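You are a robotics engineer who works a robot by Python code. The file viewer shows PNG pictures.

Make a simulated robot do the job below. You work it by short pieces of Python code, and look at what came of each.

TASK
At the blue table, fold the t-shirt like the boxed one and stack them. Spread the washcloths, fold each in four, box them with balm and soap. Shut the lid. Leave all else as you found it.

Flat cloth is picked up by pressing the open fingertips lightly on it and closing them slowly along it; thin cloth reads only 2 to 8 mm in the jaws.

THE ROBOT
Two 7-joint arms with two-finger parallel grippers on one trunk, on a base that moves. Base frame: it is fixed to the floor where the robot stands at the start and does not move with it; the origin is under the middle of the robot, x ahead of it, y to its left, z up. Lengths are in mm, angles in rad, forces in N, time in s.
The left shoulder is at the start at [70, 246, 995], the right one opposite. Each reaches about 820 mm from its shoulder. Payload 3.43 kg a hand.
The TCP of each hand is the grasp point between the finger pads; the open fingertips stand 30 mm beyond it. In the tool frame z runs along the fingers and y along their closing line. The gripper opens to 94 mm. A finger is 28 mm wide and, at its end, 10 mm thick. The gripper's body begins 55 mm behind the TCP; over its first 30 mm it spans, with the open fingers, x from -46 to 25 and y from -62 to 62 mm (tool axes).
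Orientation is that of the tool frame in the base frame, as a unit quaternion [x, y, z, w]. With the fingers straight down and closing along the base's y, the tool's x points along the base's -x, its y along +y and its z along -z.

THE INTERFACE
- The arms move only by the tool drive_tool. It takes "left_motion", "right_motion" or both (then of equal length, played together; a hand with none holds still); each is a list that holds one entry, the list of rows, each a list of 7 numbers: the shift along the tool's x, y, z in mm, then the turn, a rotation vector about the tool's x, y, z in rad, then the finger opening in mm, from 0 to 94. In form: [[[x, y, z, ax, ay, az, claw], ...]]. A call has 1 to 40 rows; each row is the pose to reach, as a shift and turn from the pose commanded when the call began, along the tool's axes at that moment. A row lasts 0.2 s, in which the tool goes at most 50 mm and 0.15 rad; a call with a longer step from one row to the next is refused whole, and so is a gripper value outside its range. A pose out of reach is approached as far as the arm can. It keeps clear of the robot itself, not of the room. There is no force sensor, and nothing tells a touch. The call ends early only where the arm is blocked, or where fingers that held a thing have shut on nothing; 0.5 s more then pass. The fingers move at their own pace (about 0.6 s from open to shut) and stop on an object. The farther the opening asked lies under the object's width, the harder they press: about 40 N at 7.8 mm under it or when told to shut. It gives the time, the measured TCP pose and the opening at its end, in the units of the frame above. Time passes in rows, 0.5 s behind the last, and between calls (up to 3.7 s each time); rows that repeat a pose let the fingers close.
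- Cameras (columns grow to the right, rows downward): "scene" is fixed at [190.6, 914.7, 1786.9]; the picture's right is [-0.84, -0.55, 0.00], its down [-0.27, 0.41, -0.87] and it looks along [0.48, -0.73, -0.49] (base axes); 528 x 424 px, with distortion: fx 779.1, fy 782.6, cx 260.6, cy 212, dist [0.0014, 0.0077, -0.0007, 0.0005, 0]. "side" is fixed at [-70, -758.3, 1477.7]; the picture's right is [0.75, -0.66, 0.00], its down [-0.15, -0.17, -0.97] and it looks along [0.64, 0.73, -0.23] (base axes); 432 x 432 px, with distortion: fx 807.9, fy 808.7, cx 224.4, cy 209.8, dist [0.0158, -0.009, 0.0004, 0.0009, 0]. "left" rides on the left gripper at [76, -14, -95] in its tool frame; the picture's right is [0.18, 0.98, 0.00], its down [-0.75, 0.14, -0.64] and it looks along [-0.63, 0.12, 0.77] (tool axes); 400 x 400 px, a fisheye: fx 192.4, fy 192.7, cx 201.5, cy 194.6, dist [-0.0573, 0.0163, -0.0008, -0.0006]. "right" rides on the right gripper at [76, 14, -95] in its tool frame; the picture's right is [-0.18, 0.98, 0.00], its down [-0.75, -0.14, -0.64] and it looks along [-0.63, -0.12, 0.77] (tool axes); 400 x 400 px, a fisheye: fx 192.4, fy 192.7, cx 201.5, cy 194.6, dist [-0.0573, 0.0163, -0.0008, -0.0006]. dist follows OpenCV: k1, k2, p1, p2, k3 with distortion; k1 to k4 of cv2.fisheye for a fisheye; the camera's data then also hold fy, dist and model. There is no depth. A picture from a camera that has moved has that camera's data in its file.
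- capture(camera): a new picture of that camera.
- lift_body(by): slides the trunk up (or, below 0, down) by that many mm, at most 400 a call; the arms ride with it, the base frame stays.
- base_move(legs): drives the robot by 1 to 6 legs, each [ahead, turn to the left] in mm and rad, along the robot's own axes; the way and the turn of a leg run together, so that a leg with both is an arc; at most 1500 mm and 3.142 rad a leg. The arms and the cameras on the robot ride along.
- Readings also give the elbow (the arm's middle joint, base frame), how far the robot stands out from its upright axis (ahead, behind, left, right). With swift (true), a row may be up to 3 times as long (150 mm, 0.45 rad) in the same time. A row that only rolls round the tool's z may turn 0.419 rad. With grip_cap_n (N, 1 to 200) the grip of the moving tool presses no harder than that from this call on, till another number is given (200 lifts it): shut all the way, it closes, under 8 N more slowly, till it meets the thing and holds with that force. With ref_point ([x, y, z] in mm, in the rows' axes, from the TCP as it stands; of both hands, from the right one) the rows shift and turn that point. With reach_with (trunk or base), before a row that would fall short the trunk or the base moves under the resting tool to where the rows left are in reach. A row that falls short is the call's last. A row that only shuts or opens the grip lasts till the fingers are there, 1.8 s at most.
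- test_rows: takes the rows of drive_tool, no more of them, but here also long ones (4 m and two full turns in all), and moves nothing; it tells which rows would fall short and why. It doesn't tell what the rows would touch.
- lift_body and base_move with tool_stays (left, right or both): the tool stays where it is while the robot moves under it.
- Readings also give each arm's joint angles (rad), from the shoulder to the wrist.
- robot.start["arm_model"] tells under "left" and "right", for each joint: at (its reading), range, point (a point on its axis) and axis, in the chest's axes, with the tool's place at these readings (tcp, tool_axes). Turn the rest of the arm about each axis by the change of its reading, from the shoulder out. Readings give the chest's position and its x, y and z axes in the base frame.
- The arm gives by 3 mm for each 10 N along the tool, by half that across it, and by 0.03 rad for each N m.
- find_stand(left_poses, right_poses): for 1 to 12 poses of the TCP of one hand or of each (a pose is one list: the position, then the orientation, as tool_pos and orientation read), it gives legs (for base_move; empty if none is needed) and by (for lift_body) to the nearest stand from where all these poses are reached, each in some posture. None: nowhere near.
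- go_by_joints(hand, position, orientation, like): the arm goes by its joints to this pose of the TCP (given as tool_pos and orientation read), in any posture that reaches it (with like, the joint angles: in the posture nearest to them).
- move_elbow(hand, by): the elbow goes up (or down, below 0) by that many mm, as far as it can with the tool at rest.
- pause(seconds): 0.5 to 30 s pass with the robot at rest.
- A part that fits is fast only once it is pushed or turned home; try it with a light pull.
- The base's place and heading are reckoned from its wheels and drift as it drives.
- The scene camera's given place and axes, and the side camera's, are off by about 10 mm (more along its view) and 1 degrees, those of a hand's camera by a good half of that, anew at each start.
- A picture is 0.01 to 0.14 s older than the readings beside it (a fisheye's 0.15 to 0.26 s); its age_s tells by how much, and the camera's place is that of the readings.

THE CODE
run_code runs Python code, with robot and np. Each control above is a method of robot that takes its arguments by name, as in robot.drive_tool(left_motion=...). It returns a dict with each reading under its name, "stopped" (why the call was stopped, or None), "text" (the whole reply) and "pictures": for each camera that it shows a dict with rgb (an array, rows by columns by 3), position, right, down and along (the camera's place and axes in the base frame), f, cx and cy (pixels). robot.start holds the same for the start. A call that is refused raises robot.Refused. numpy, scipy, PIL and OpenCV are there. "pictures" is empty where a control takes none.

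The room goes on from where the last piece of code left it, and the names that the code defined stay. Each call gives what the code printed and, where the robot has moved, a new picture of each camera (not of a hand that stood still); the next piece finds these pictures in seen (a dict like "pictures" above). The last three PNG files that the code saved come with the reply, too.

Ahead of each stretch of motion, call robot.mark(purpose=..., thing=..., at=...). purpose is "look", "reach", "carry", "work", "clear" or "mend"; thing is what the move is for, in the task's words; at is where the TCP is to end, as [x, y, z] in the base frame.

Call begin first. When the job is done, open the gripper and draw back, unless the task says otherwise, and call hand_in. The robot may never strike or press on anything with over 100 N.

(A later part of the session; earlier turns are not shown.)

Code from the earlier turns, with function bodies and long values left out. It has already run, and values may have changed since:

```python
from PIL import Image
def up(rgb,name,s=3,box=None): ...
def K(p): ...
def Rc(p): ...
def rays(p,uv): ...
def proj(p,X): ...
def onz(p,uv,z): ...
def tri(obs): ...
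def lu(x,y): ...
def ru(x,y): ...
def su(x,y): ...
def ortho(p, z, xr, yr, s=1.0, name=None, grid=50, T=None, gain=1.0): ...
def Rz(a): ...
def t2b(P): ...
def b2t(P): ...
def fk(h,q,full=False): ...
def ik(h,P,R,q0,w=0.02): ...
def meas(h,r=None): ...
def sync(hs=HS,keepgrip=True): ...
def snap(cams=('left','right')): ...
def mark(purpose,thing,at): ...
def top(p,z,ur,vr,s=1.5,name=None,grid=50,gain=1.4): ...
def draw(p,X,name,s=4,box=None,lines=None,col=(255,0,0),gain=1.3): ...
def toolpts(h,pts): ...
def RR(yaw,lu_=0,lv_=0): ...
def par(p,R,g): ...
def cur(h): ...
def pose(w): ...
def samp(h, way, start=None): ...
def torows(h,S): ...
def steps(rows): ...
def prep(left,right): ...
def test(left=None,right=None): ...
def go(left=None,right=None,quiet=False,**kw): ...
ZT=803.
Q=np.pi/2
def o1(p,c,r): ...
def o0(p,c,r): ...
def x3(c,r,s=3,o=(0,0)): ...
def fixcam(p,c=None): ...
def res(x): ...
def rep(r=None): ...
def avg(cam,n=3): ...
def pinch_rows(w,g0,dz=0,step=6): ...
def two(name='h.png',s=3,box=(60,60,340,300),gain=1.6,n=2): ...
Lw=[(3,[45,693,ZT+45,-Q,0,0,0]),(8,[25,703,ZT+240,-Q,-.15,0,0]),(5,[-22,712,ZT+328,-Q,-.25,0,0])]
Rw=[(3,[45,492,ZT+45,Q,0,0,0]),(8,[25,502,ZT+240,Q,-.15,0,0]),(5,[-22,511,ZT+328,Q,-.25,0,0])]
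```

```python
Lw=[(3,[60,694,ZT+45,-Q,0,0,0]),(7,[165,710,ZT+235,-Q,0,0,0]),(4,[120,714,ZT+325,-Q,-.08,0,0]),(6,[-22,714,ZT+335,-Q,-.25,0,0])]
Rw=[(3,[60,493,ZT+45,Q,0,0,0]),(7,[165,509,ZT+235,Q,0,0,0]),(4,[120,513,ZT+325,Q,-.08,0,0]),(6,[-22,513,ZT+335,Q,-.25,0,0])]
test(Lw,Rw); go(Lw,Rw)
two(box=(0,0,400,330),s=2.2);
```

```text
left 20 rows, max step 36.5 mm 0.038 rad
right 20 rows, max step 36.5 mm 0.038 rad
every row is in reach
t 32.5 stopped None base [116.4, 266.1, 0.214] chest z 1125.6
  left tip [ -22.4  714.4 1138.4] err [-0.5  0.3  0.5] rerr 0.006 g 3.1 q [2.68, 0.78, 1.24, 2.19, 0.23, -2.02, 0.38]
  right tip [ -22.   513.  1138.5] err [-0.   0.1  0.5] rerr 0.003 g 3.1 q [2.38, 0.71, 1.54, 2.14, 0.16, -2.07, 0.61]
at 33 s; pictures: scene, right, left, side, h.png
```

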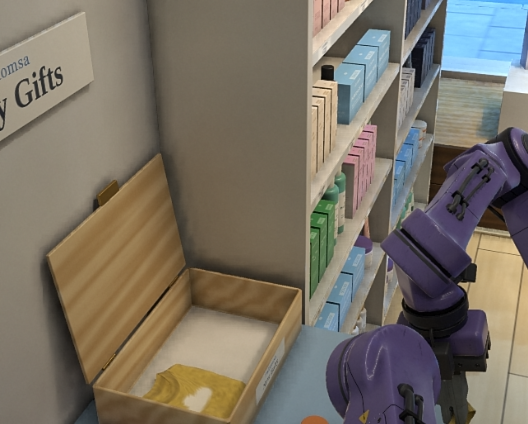

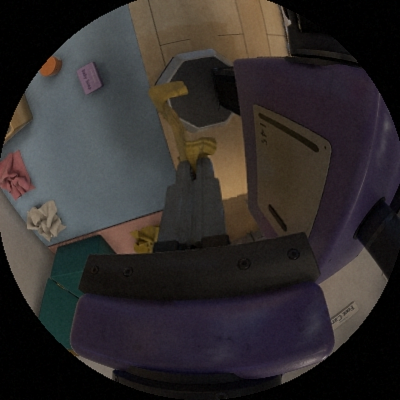

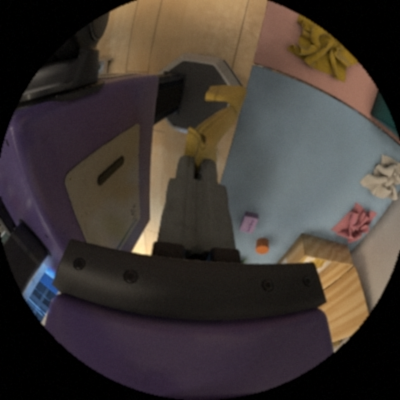

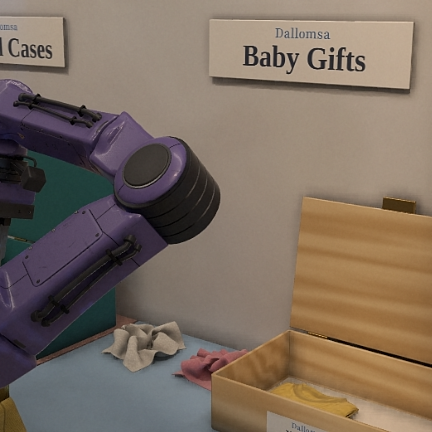

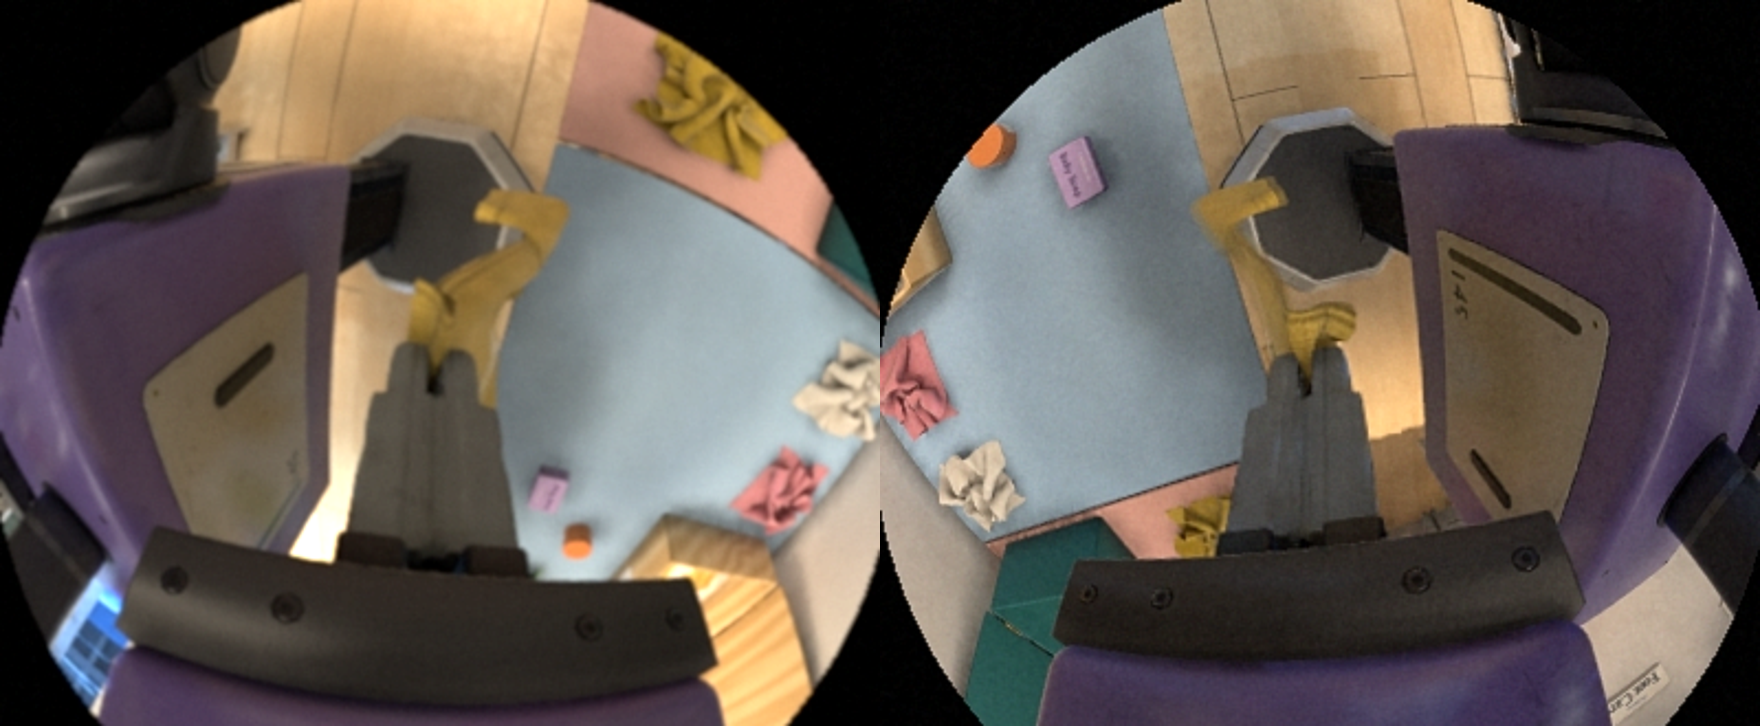

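```python
def sym(way,c,hw,yaw=Q):
    return [(n,[u,c+hw,z,-yaw,lu_,0,g]) for n,(u,z,lu_,g) in way],[(n,[u,c-hw,z,yaw,lu_,0,g]) for n,(u,z,lu_,g) in way]
mark('work','t-shirt',[330,714,840])
Lw,Rw=sym([(3,(-20,ZT+280,-.25,0)),(5,(85,ZT+255,-.25,0)),(6,(205,ZT+165,-.25,0)),(5,(285,ZT+65,-.25,0)),(4,(322,ZT+16,-.25,0))],613.5,100.5)
test(Lw,Rw)
```

```text
left 23 rows, max step 27.6 mm 0.000 rad
right 23 rows, max step 27.6 mm 0.000 rad
every row is in reach
at 34 s; pictures: scene, side
```

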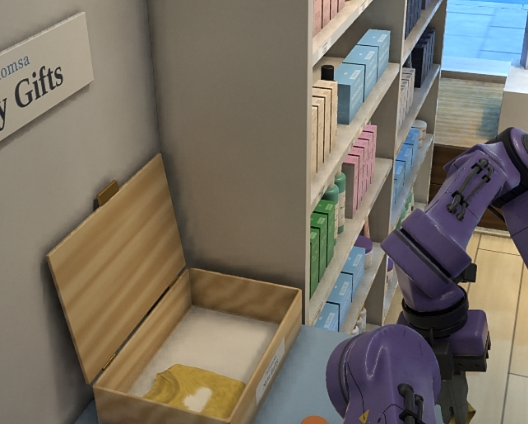

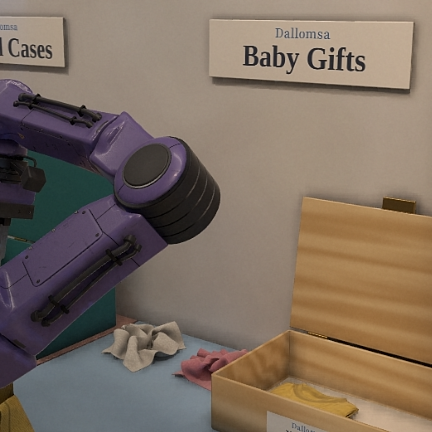

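```python
go(Lw,Rw)
a,b=two(box=(0,0,400,330),s=2.2)
def top2(a,b,z,ur,vr,s=1.8,name='t.png',grid=50,gains=(1.4,1.6)):
    im=np.hstack([top(p,z,ur,vr,s,None,grid,g) for p,g in zip((a,b),gains)]); Image.fromarray(im).save(name)
top2(a,b,806,(-40,440),(370,860))
```

```text
t 42.8 stopped None base [116.4, 266.1, 0.214] chest z 1124.6
  left tip [322.1 715.  819.4] err [0.1 1.  0.4] rerr 0.002 g 3.1 q [1.63, 0.18, 1.06, 0.86, -0.51, -1.74, -0.47]
  right tip [321.7 513.4 819.6] err [-0.3  0.4  0.6] rerr 0.002 g 3.1 q [1.5, 0.14, 1.35, 0.78, -0.7, -1.89, -0.34]
at 43 s; pictures: scene, right, left, side, h.png, t.png
```

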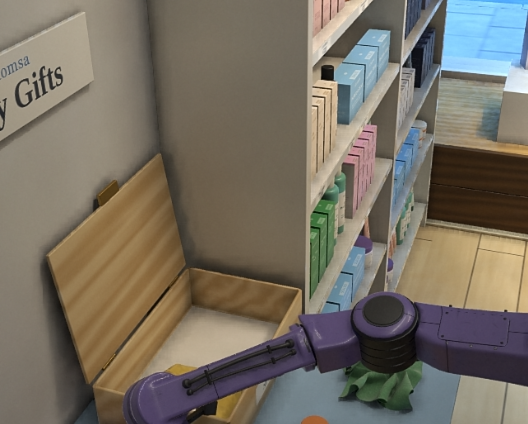

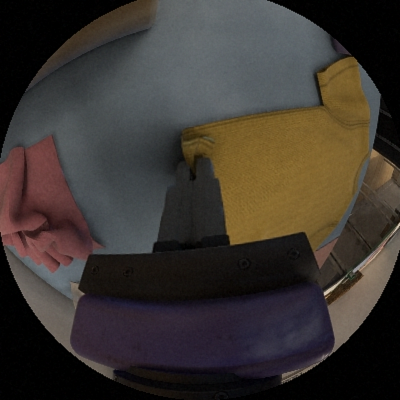

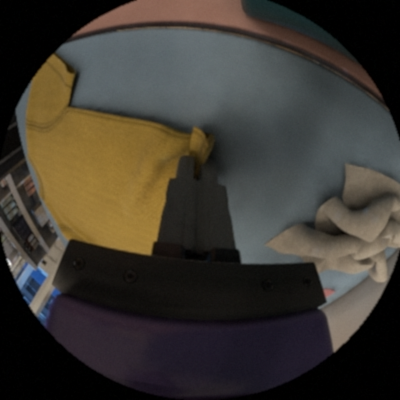

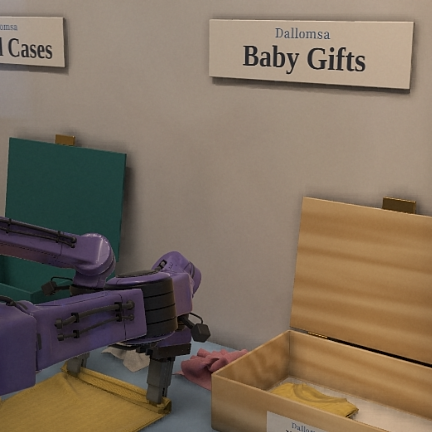

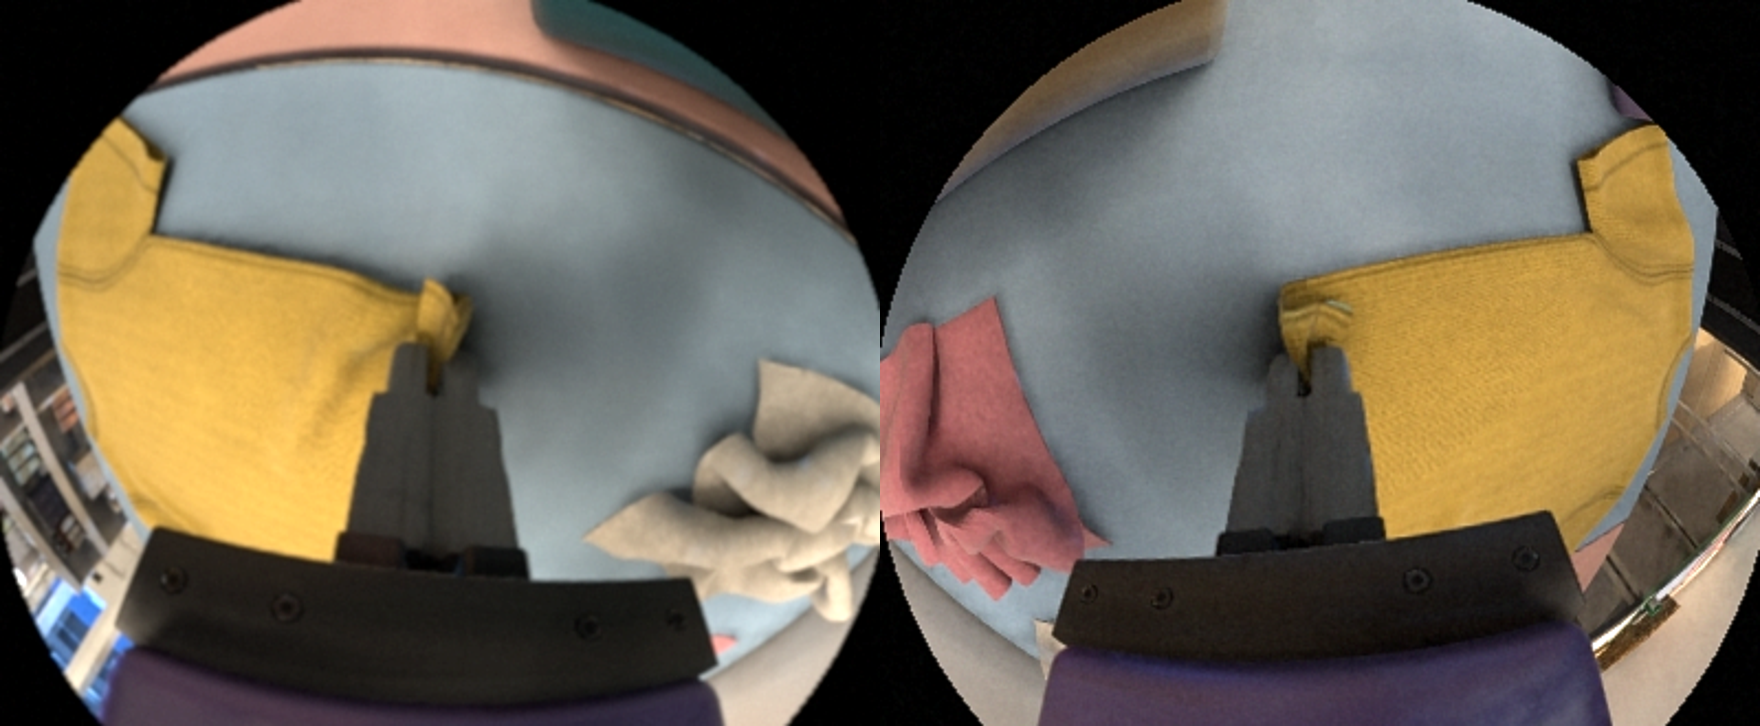

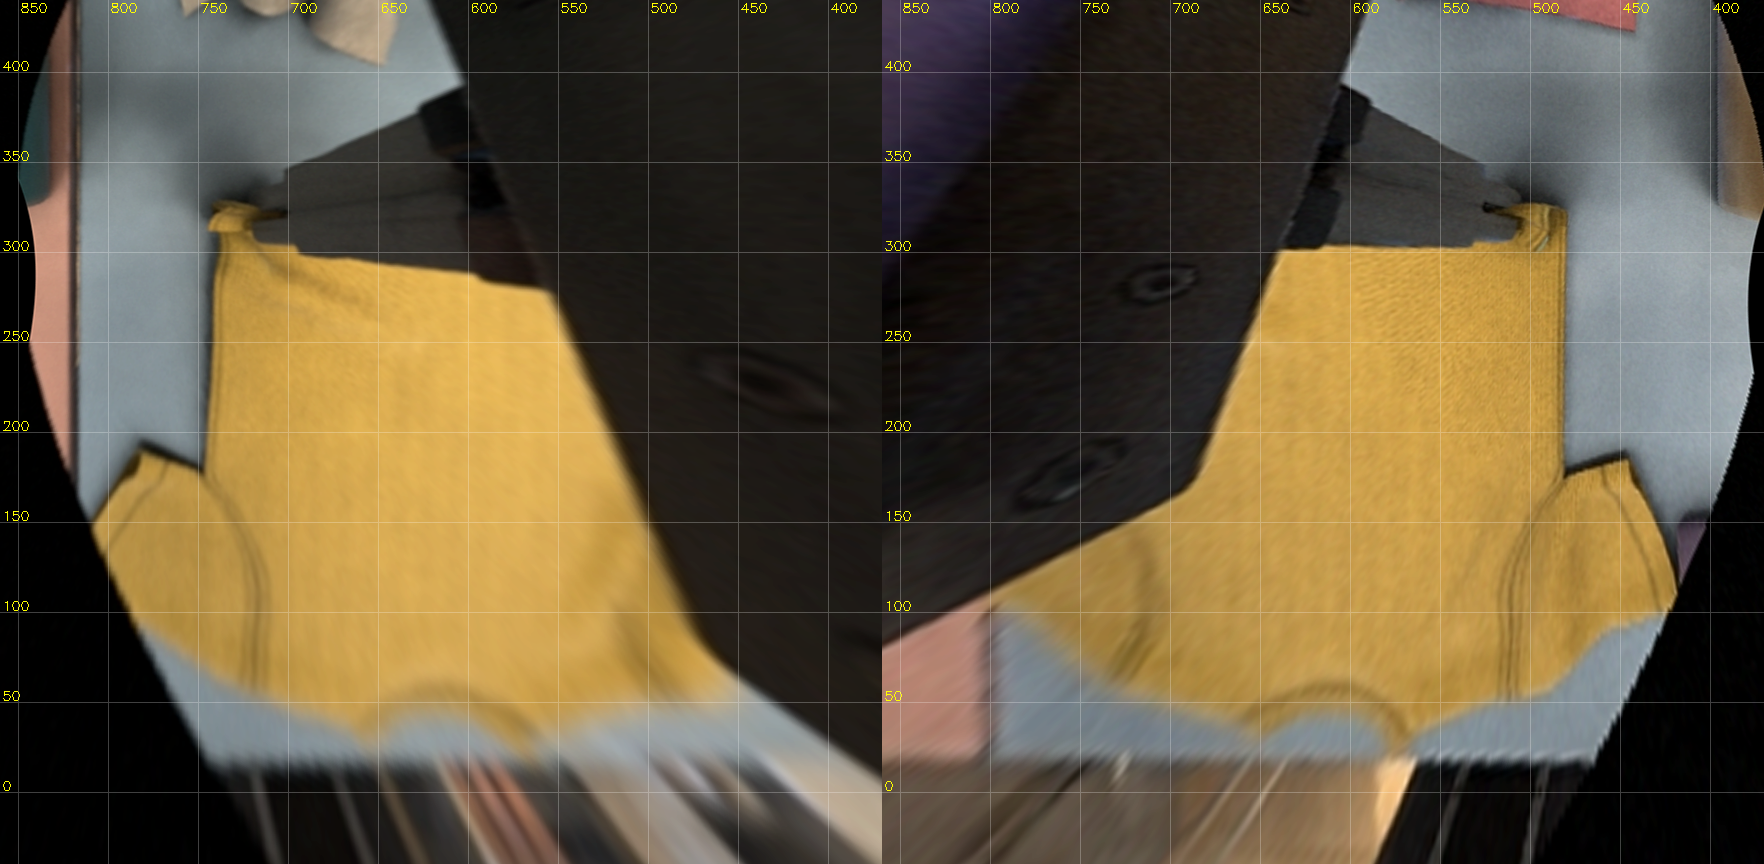

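```python
mark('clear','t-shirt',[250,700,1030])
Lw,Rw=sym([(3,(325,ZT+13,-.2,22)),(3,(345,ZT+11,-.1,26)),(3,(372,ZT+14,0,26)),(3,(372,ZT+70,0,26))],613.5,100.5)
Lw+=[(14,[215,715,ZT+215,0,0,0,30])]; Rw+=[(14,[300,470,ZT+215,0,0,0,30])]
Lw[3][1][3]=-Q+.2; Rw[3][1][3]=Q-.2
test(Lw,Rw); go(Lw,Rw)
a,b=avg('left'),avg('right'); top2(a,b,805,(-40,440),(330,860),1.7)
```

```text
left 26 rows, max step 23.4 mm 0.132 rad
right 26 rows, max step 23.4 mm 0.132 rad
every row is in reach
t 48.4 stopped None base [116.4, 266.1, 0.214] chest z 1125.3
  left tip [ 214.6  715.9 1019.1] err [-0.4  0.9  1.1] rerr 0.006 g 28.2 q [2.49, 0.42, 0.78, 1.77, -0.36, -1.44, 1.27]
  right tip [ 299.6  470.6 1019.1] err [-0.4  0.6  1.1] rerr 0.004 g 31.0 q [2.1, 0.45, 1.12, 1.38, -0.52, -1.78, 1.35]
at 48 s; pictures: scene, right, left, side, t.png
```

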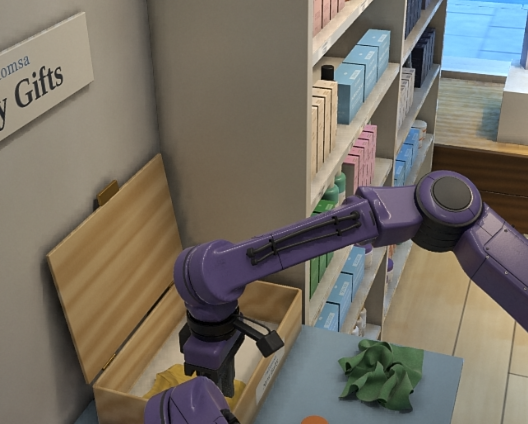

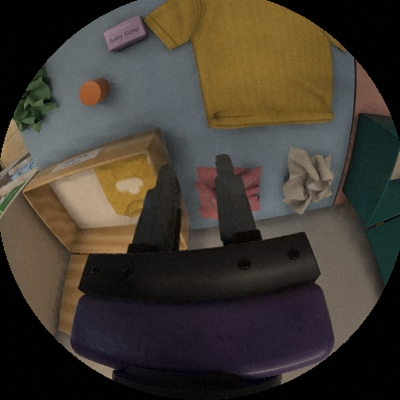

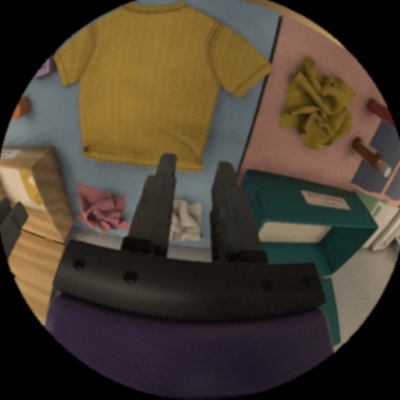

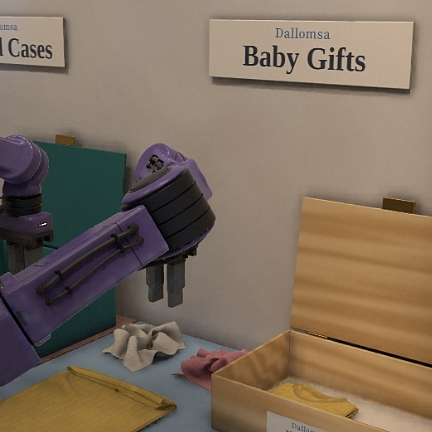

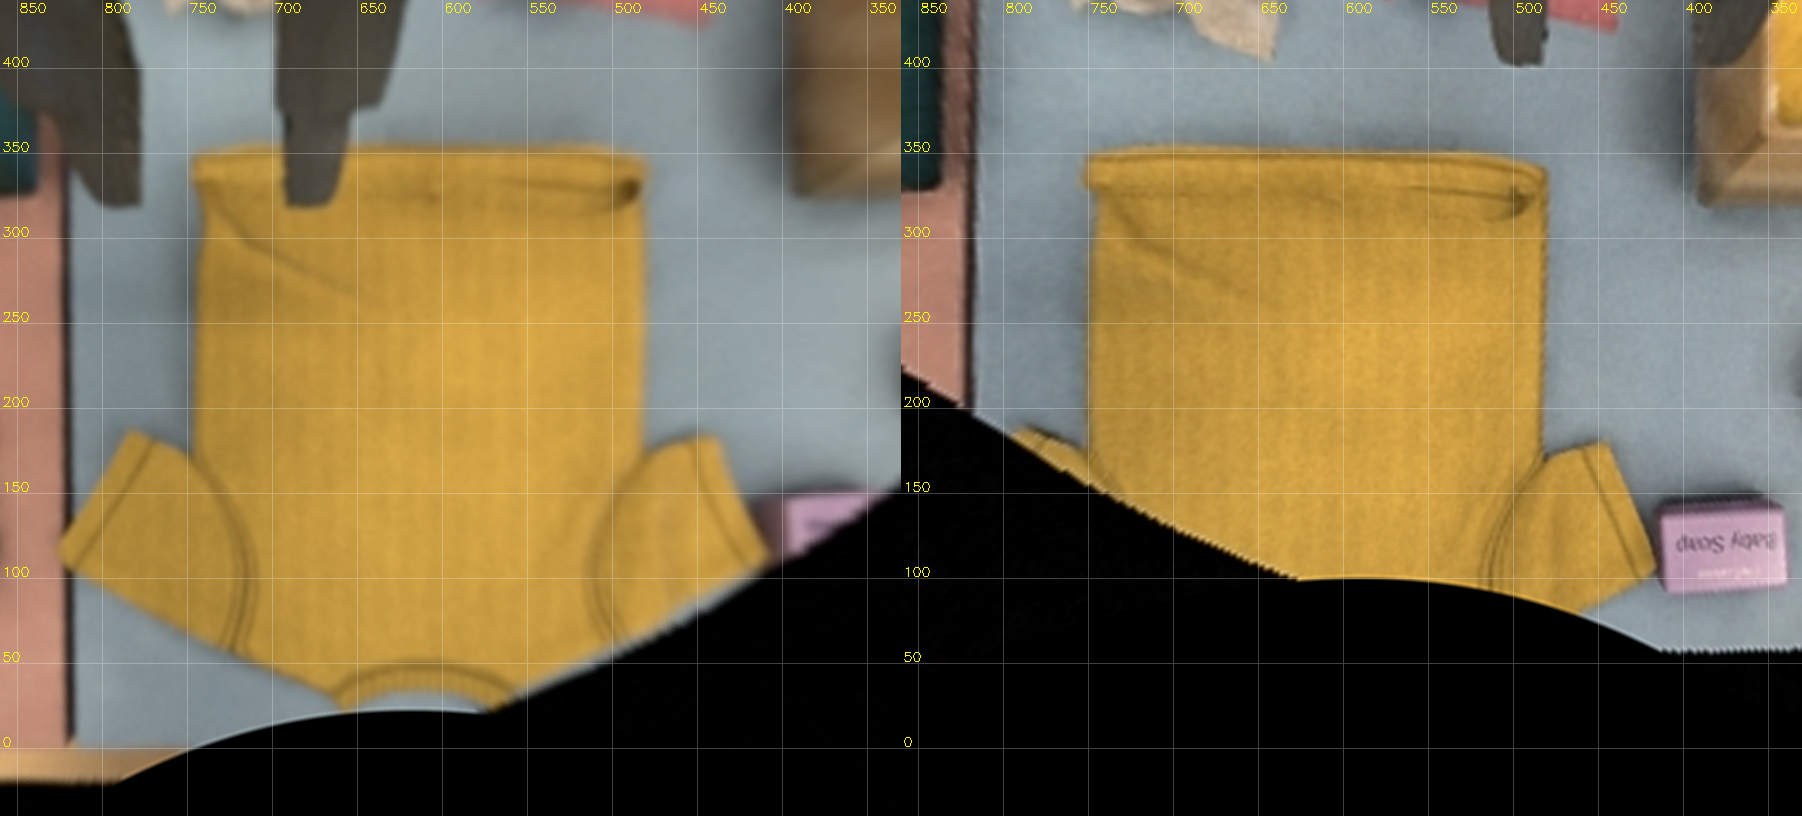

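```python
d=avg('side',6); a=avg('left',6); b=avg('right',6)
draw(d,None,'d.png',9,(40,345,200,432),gain=1.5)
draw(b,None,'r.png',8,(185,70,355,150),gain=1.7)
draw(a,None,'l.png',8,(65,115,225,185),gain=1.5)
```

```text
at 48 s; pictures: d.png, r.png, l.png
```

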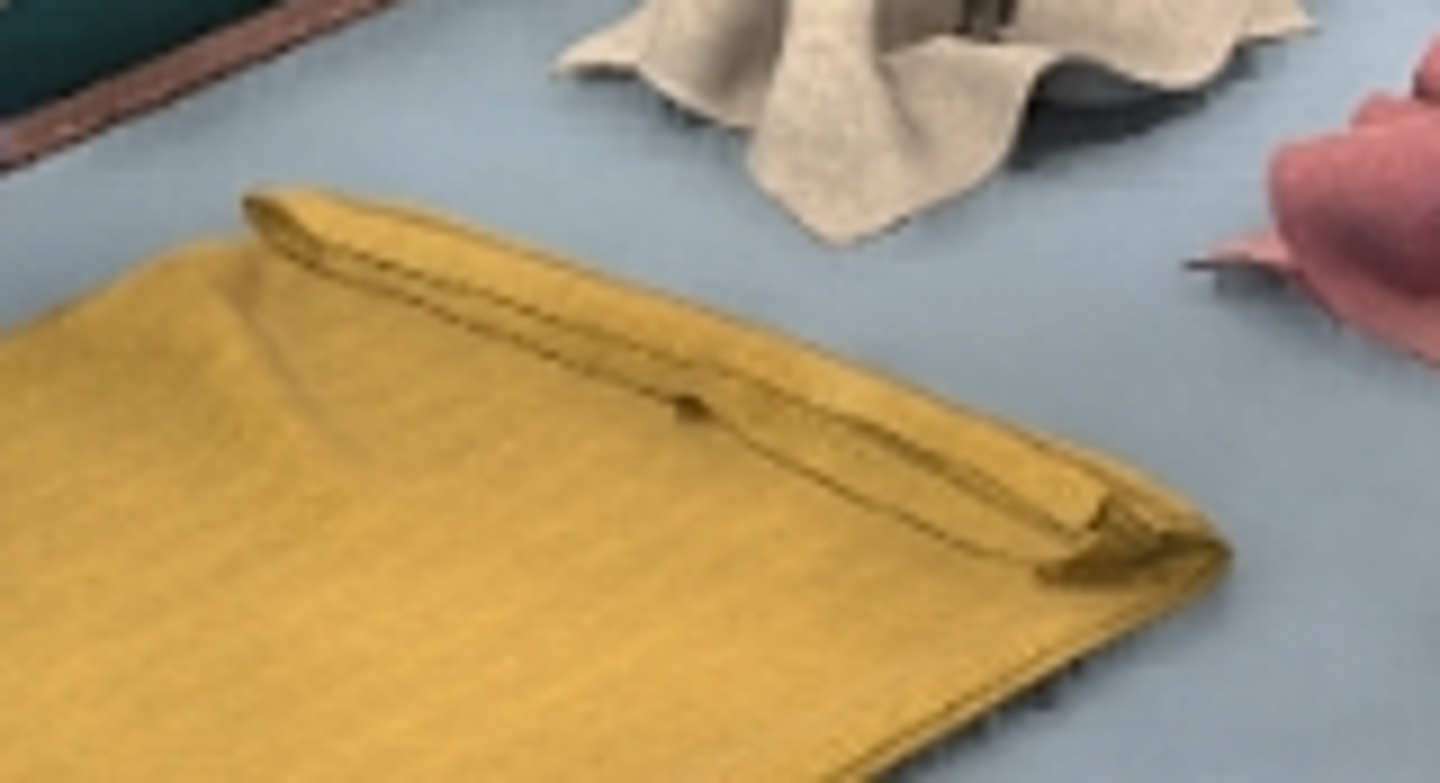

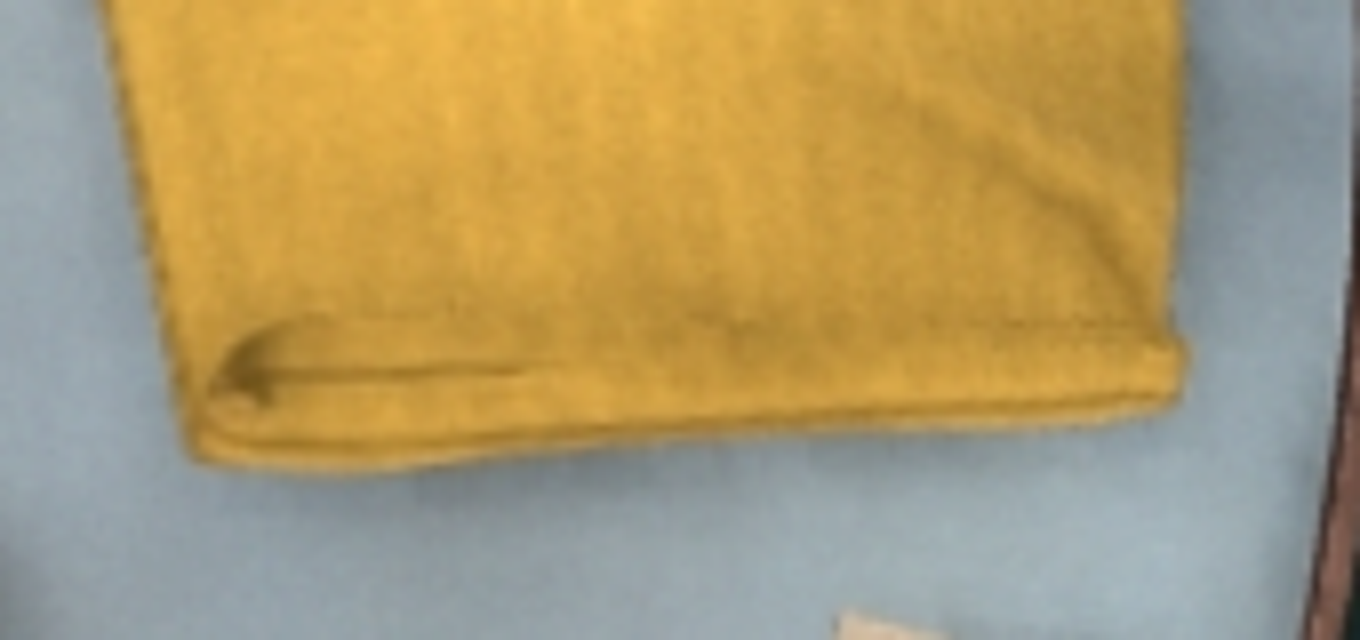

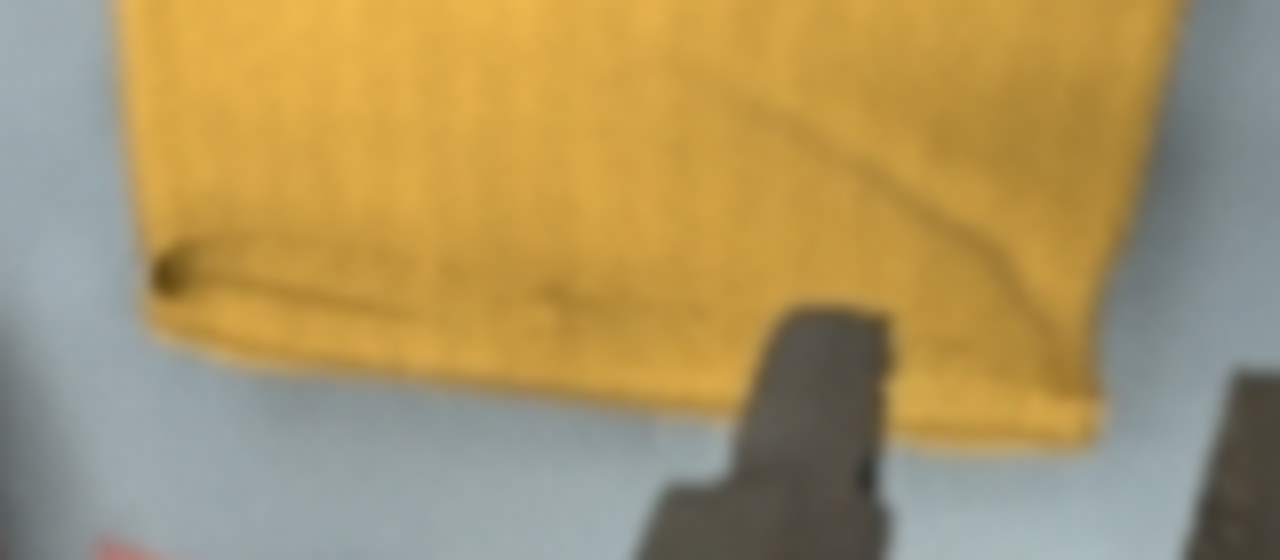

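```python
mark('mend','t-shirt',[388,694,834])
def sym0(way,c,hw): return [(n,[u,c+hw,z,0,lu_,0,g]) for n,(u,z,lu_,g) in way],[(n,[u,c-hw,z,0,lu_,0,g]) for n,(u,z,lu_,g) in way]
Lw,Rw=sym0([(6,(282,ZT+35,0,60)),(3,(286,808.6,0,60)),(1,(289,808.3,0,60)),(10,(386,808.3,0,60)),(3,(384,ZT+55,0,60)),(5,(290,ZT+170,0,40))],614,82)
test(Lw,Rw)
```

```text
left 28 rows, max step 44.5 mm 0.000 rad
right 28 rows, max step 44.2 mm 0.000 rad
every row is in reach
at 48 s; pictures: scene, side
```

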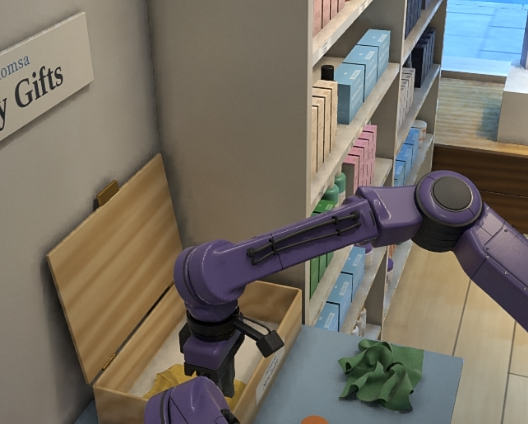

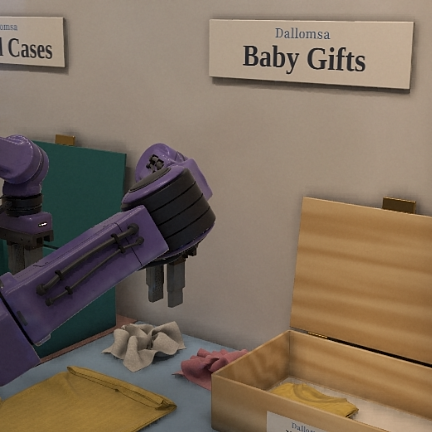

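```python
go(Lw[:4],Rw[:4])
a,b=two(box=(0,0,400,300),s=2.2); d=avg('side',4); draw(d,None,'d.png',7,(40,325,230,432),gain=1.5)
```

```text
t 53.4 stopped None base [116.4, 266.1, 0.214] chest z 1124.8
  left tip [385.5 696.3 808.8] err [-0.6  0.3  0.5] rerr 0.004 g 58.2 q [1.66, 0.02, 0.8, 0.7, -0.48, -1.4, 0.9]
  right tip [386.2 531.7 809.6] err [ 0.2 -0.3  1.3] rerr 0.003 g 61.0 q [1.53, -0.03, 1.12, 0.56, -0.74, -1.56, 1.0]
at 53 s; pictures: scene, right, left, side, h.png, d.png
```

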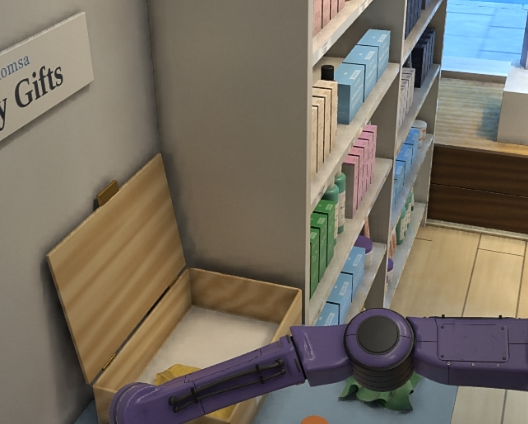

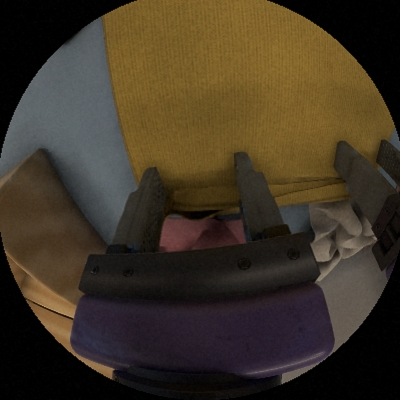

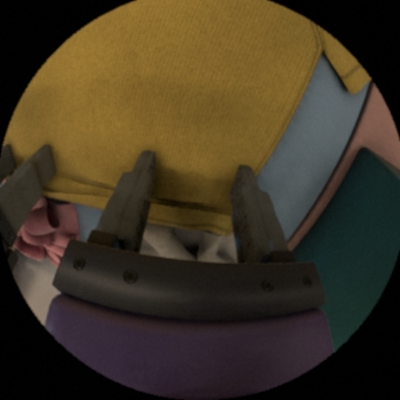

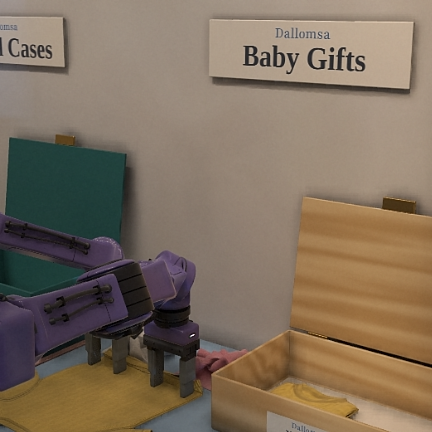

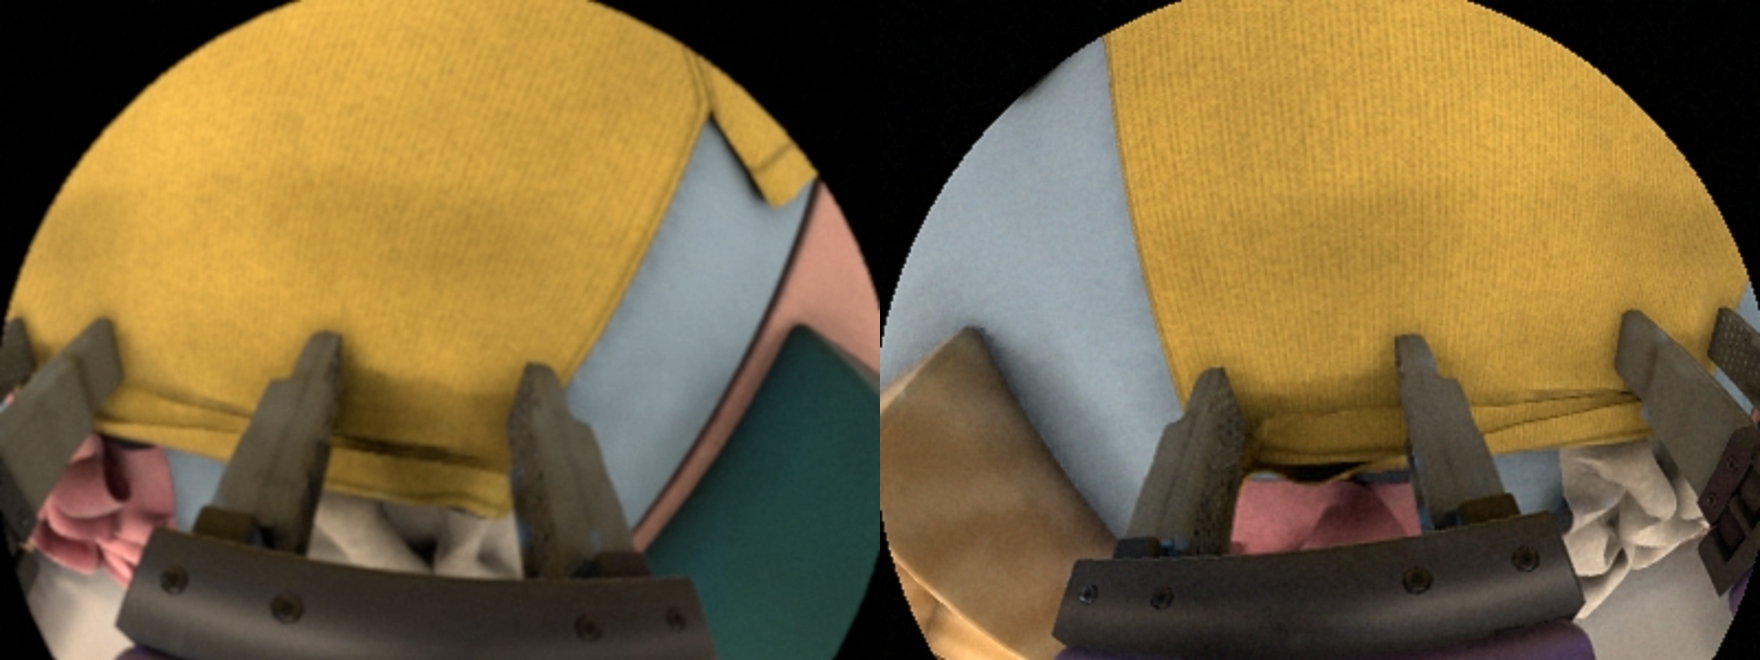

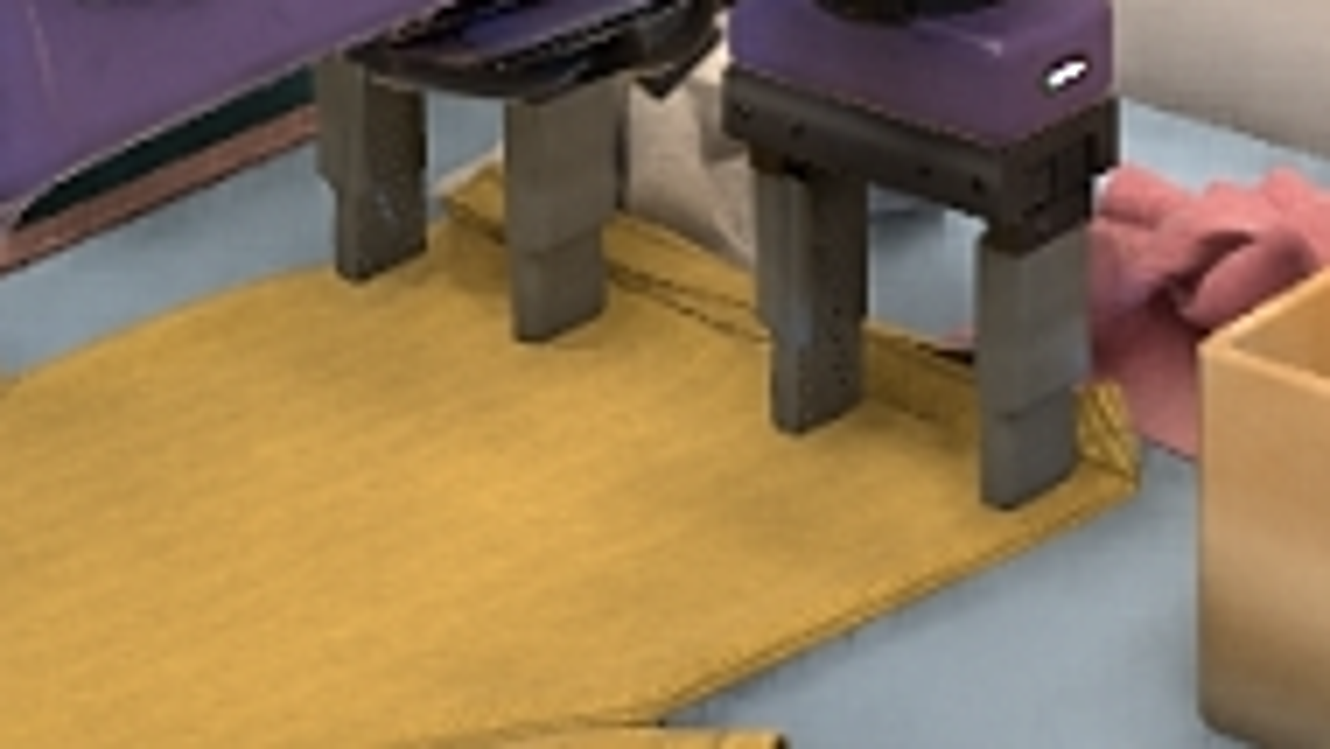

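```python
top2(a,b,808,(150,480),(420,820),2.2)
c=614
Lw=[(2,[382,690,822,0,0,0,66]),(4,[378,c+8,824,0,0,0,92]),(3,[378,c,809.3,0,0,0,92])]
Rw=[(2,[378,526,830,0,0,0,64]),(4,[230,545,850,0,.2,0,90]),(3,[195,c,828,0,.3,0,90]),(2,[192,c,809+2,0,.3,0,90])]
Lw=[(2,[382,696,824,0,0,0,64]),(3,[380,690,826,0,0,0,80]),(4,[378,c+8,824,0,0,0,92]),(3,[378,c,809.3,0,0,0,92])]
test(Lw,Rw+[(8,[117,c+4,811,0,.3,0,90])])
```

```text
left 19 rows, max step 22.0 mm 0.000 rad
right 19 rows, max step 49.9 mm 0.066 rad
every row is in reach
at 53 s; pictures: scene, side, t.png
```

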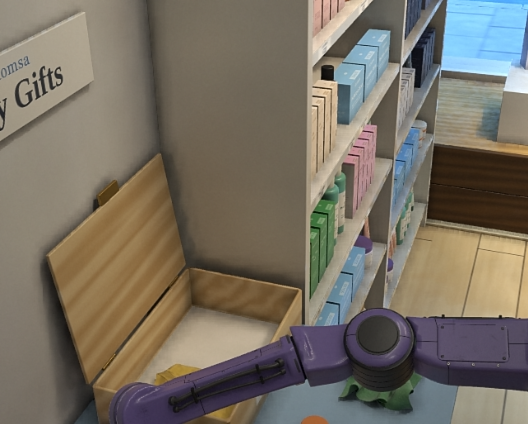

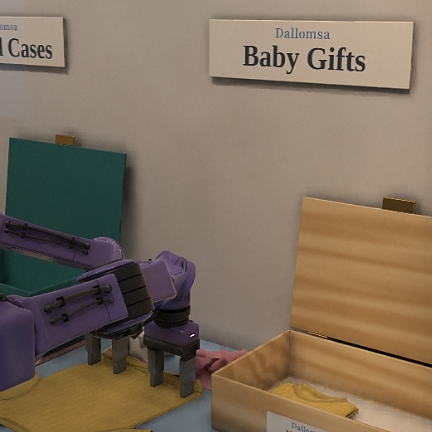

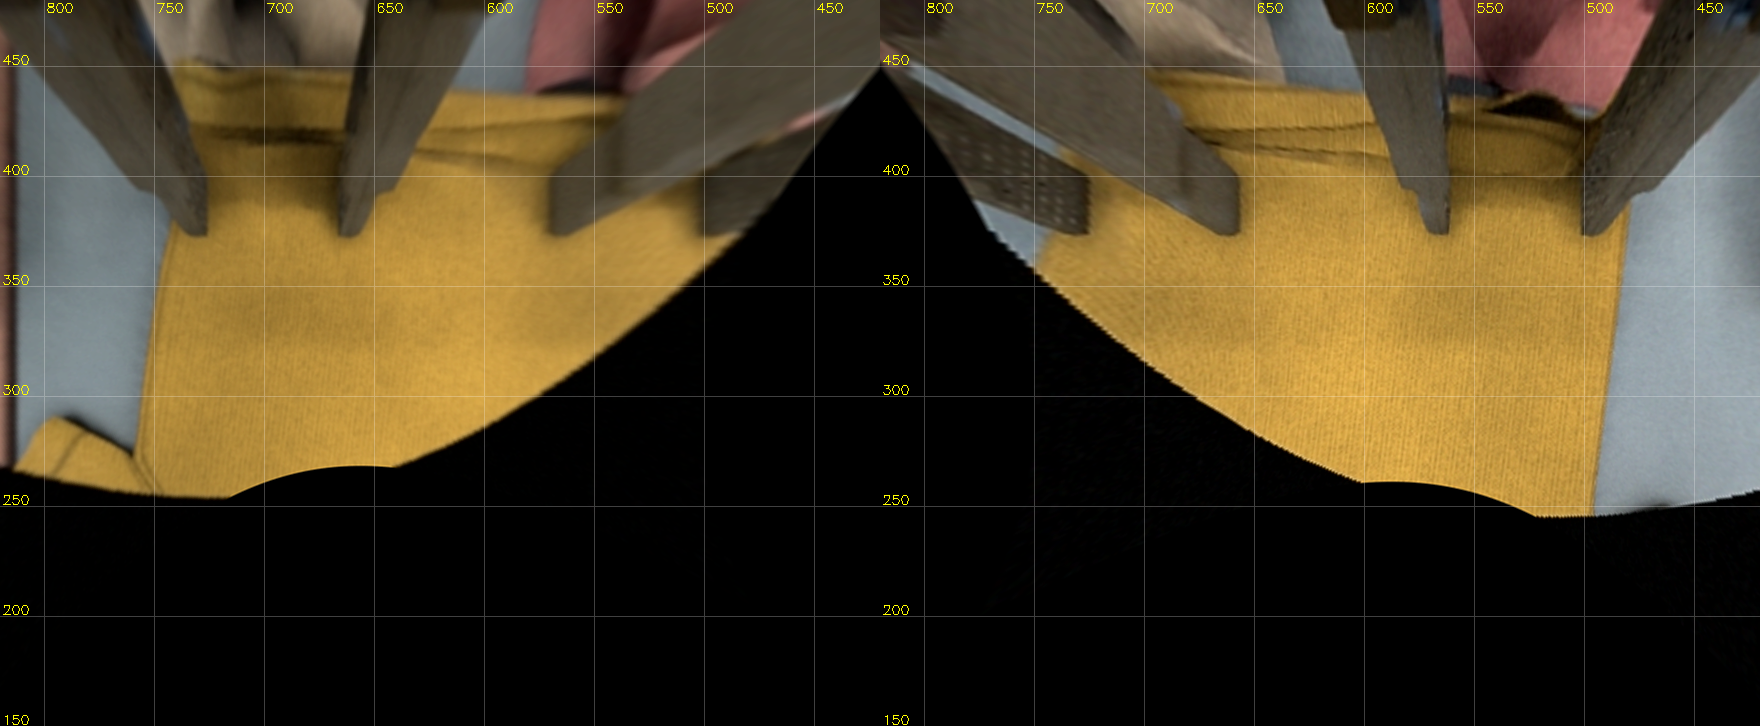

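```python
Lw=[(2,[383,696,824,0,0,0,62]),(4,[380,680,826,0,0,0,80]),(4,[380,620,822,0,0,0,92]),(3,[380,612,809.3,0,0,0,92])]
Rw=[(2,[380,528,828,0,0,0,64]),(5,[235,545,850,0,.05,0,90]),(4,[190,622,828,0,0,0,90]),(2,[188,630,803.5,0,0,0,90])]
test(Lw,Rw+[(8,[112,618,803.5,0.08,0,0,90])])
mark('mend','t-shirt',[188,630,830])
go(Lw,Rw)
a,b=two(box=(0,0,400,300),s=2.2)
```

```text
left 21 rows, max step 18.9 mm 0.000 rad
right 21 rows, max step 38.8 mm 0.017 rad
every row is in reach
t 57.0 stopped None base [116.4, 266.1, 0.214] chest z 1125.9
  left tip [378.6 612.7 810.2] err [-1.4  0.6  0.9] rerr 0.003 g 91.2 q [1.5, -0.28, 0.81, 0.26, -0.39, -1.59, 0.95]
  right tip [188.5 630.2 807.1] err [0.3 0.2 3.6] rerr 0.009 g 88.3 q [1.8, 0.1, 1.03, 1.57, -0.97, -1.25, 1.7]
at 57 s; pictures: scene, right, left, side, h.png
```

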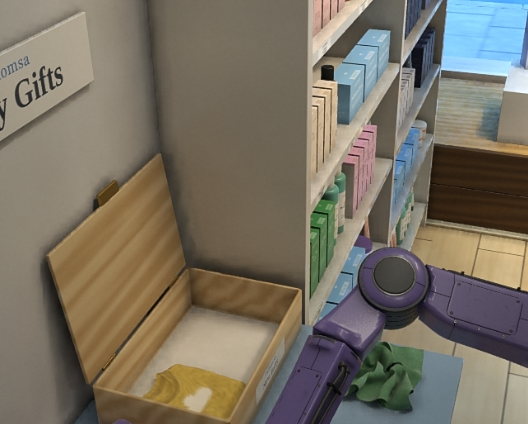

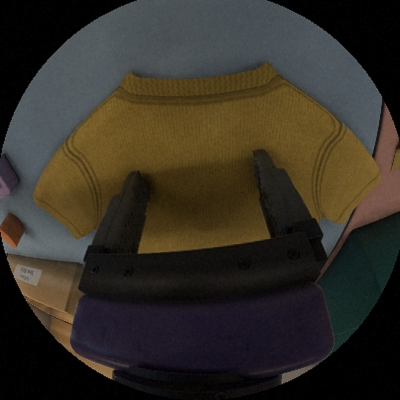

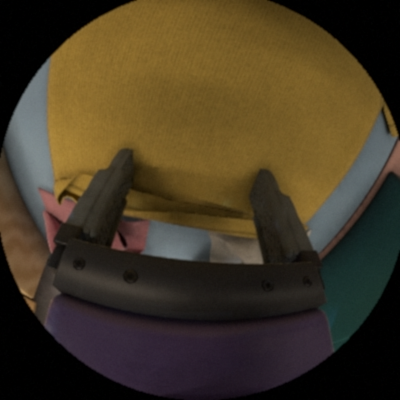

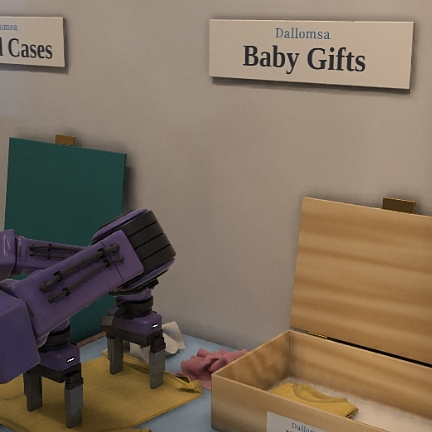

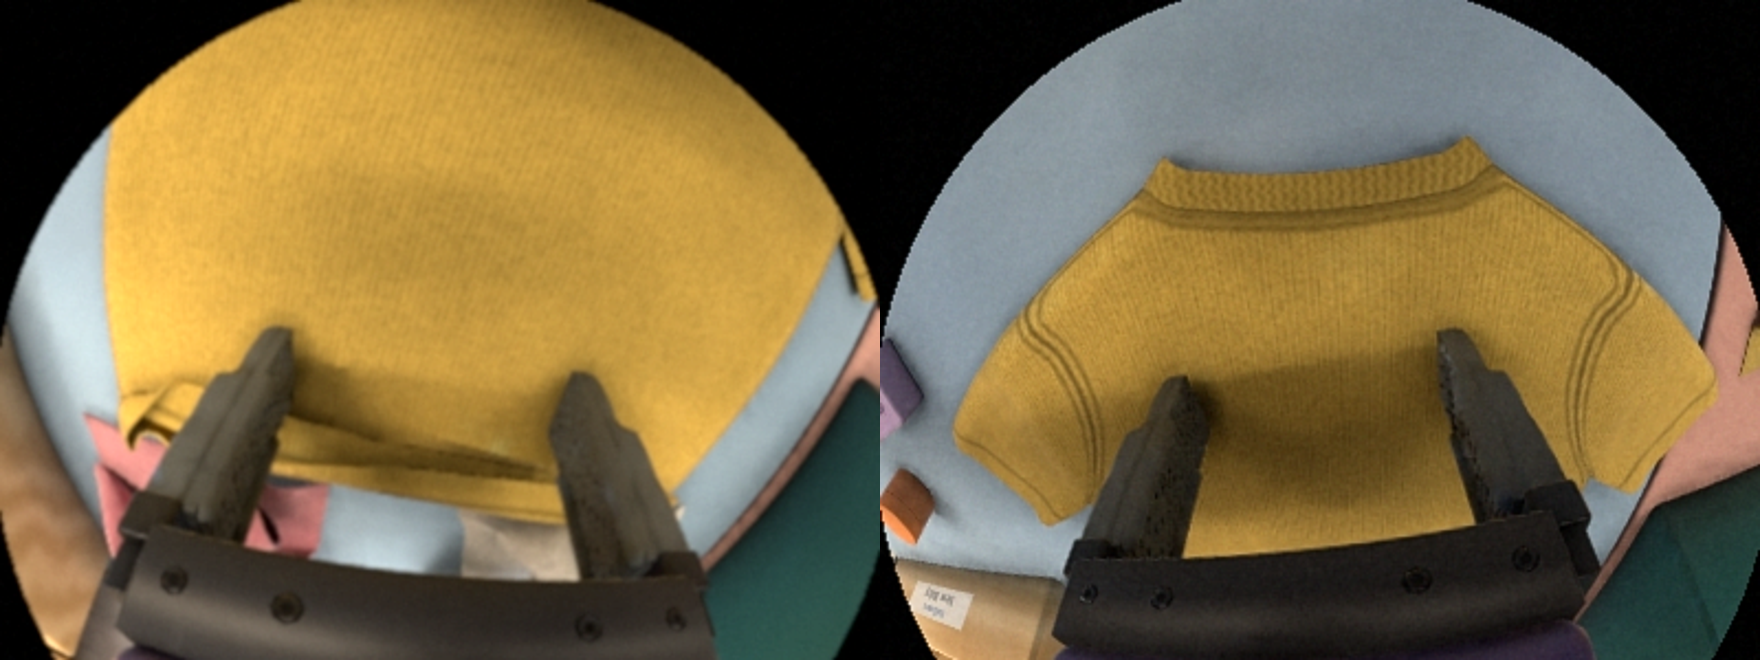

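```python
mark('mend','t-shirt',[103,622,829])
go([(1,[380,612,808.3,0,0,0,92])],[(1,[188,630,803.5,0,0,0,90]),(11,[103,622,803.5,0.07,0,0,90])])
a,b=two(box=(0,0,400,300),s=2.2); d=avg('side',4); draw(d,None,'d.png',7,(40,325,230,432),gain=1.5)
```

```text
t 59.9 stopped None base [116.4, 266.1, 0.214] chest z 1124.9
  left tip [378.4 612.6 809.3] err [-1.6  0.6  1. ] rerr 0.003 g 91.2 q [1.5, -0.28, 0.81, 0.27, -0.4, -1.58, 0.95]
  right tip [104.5 622.8 807. ] err [1.3 0.8 3.5] rerr 0.006 g 88.2 q [1.87, 0.14, 1.02, 1.89, -1.09, -1.18, 1.87]
at 60 s; pictures: scene, right, side, h.png, d.png
```

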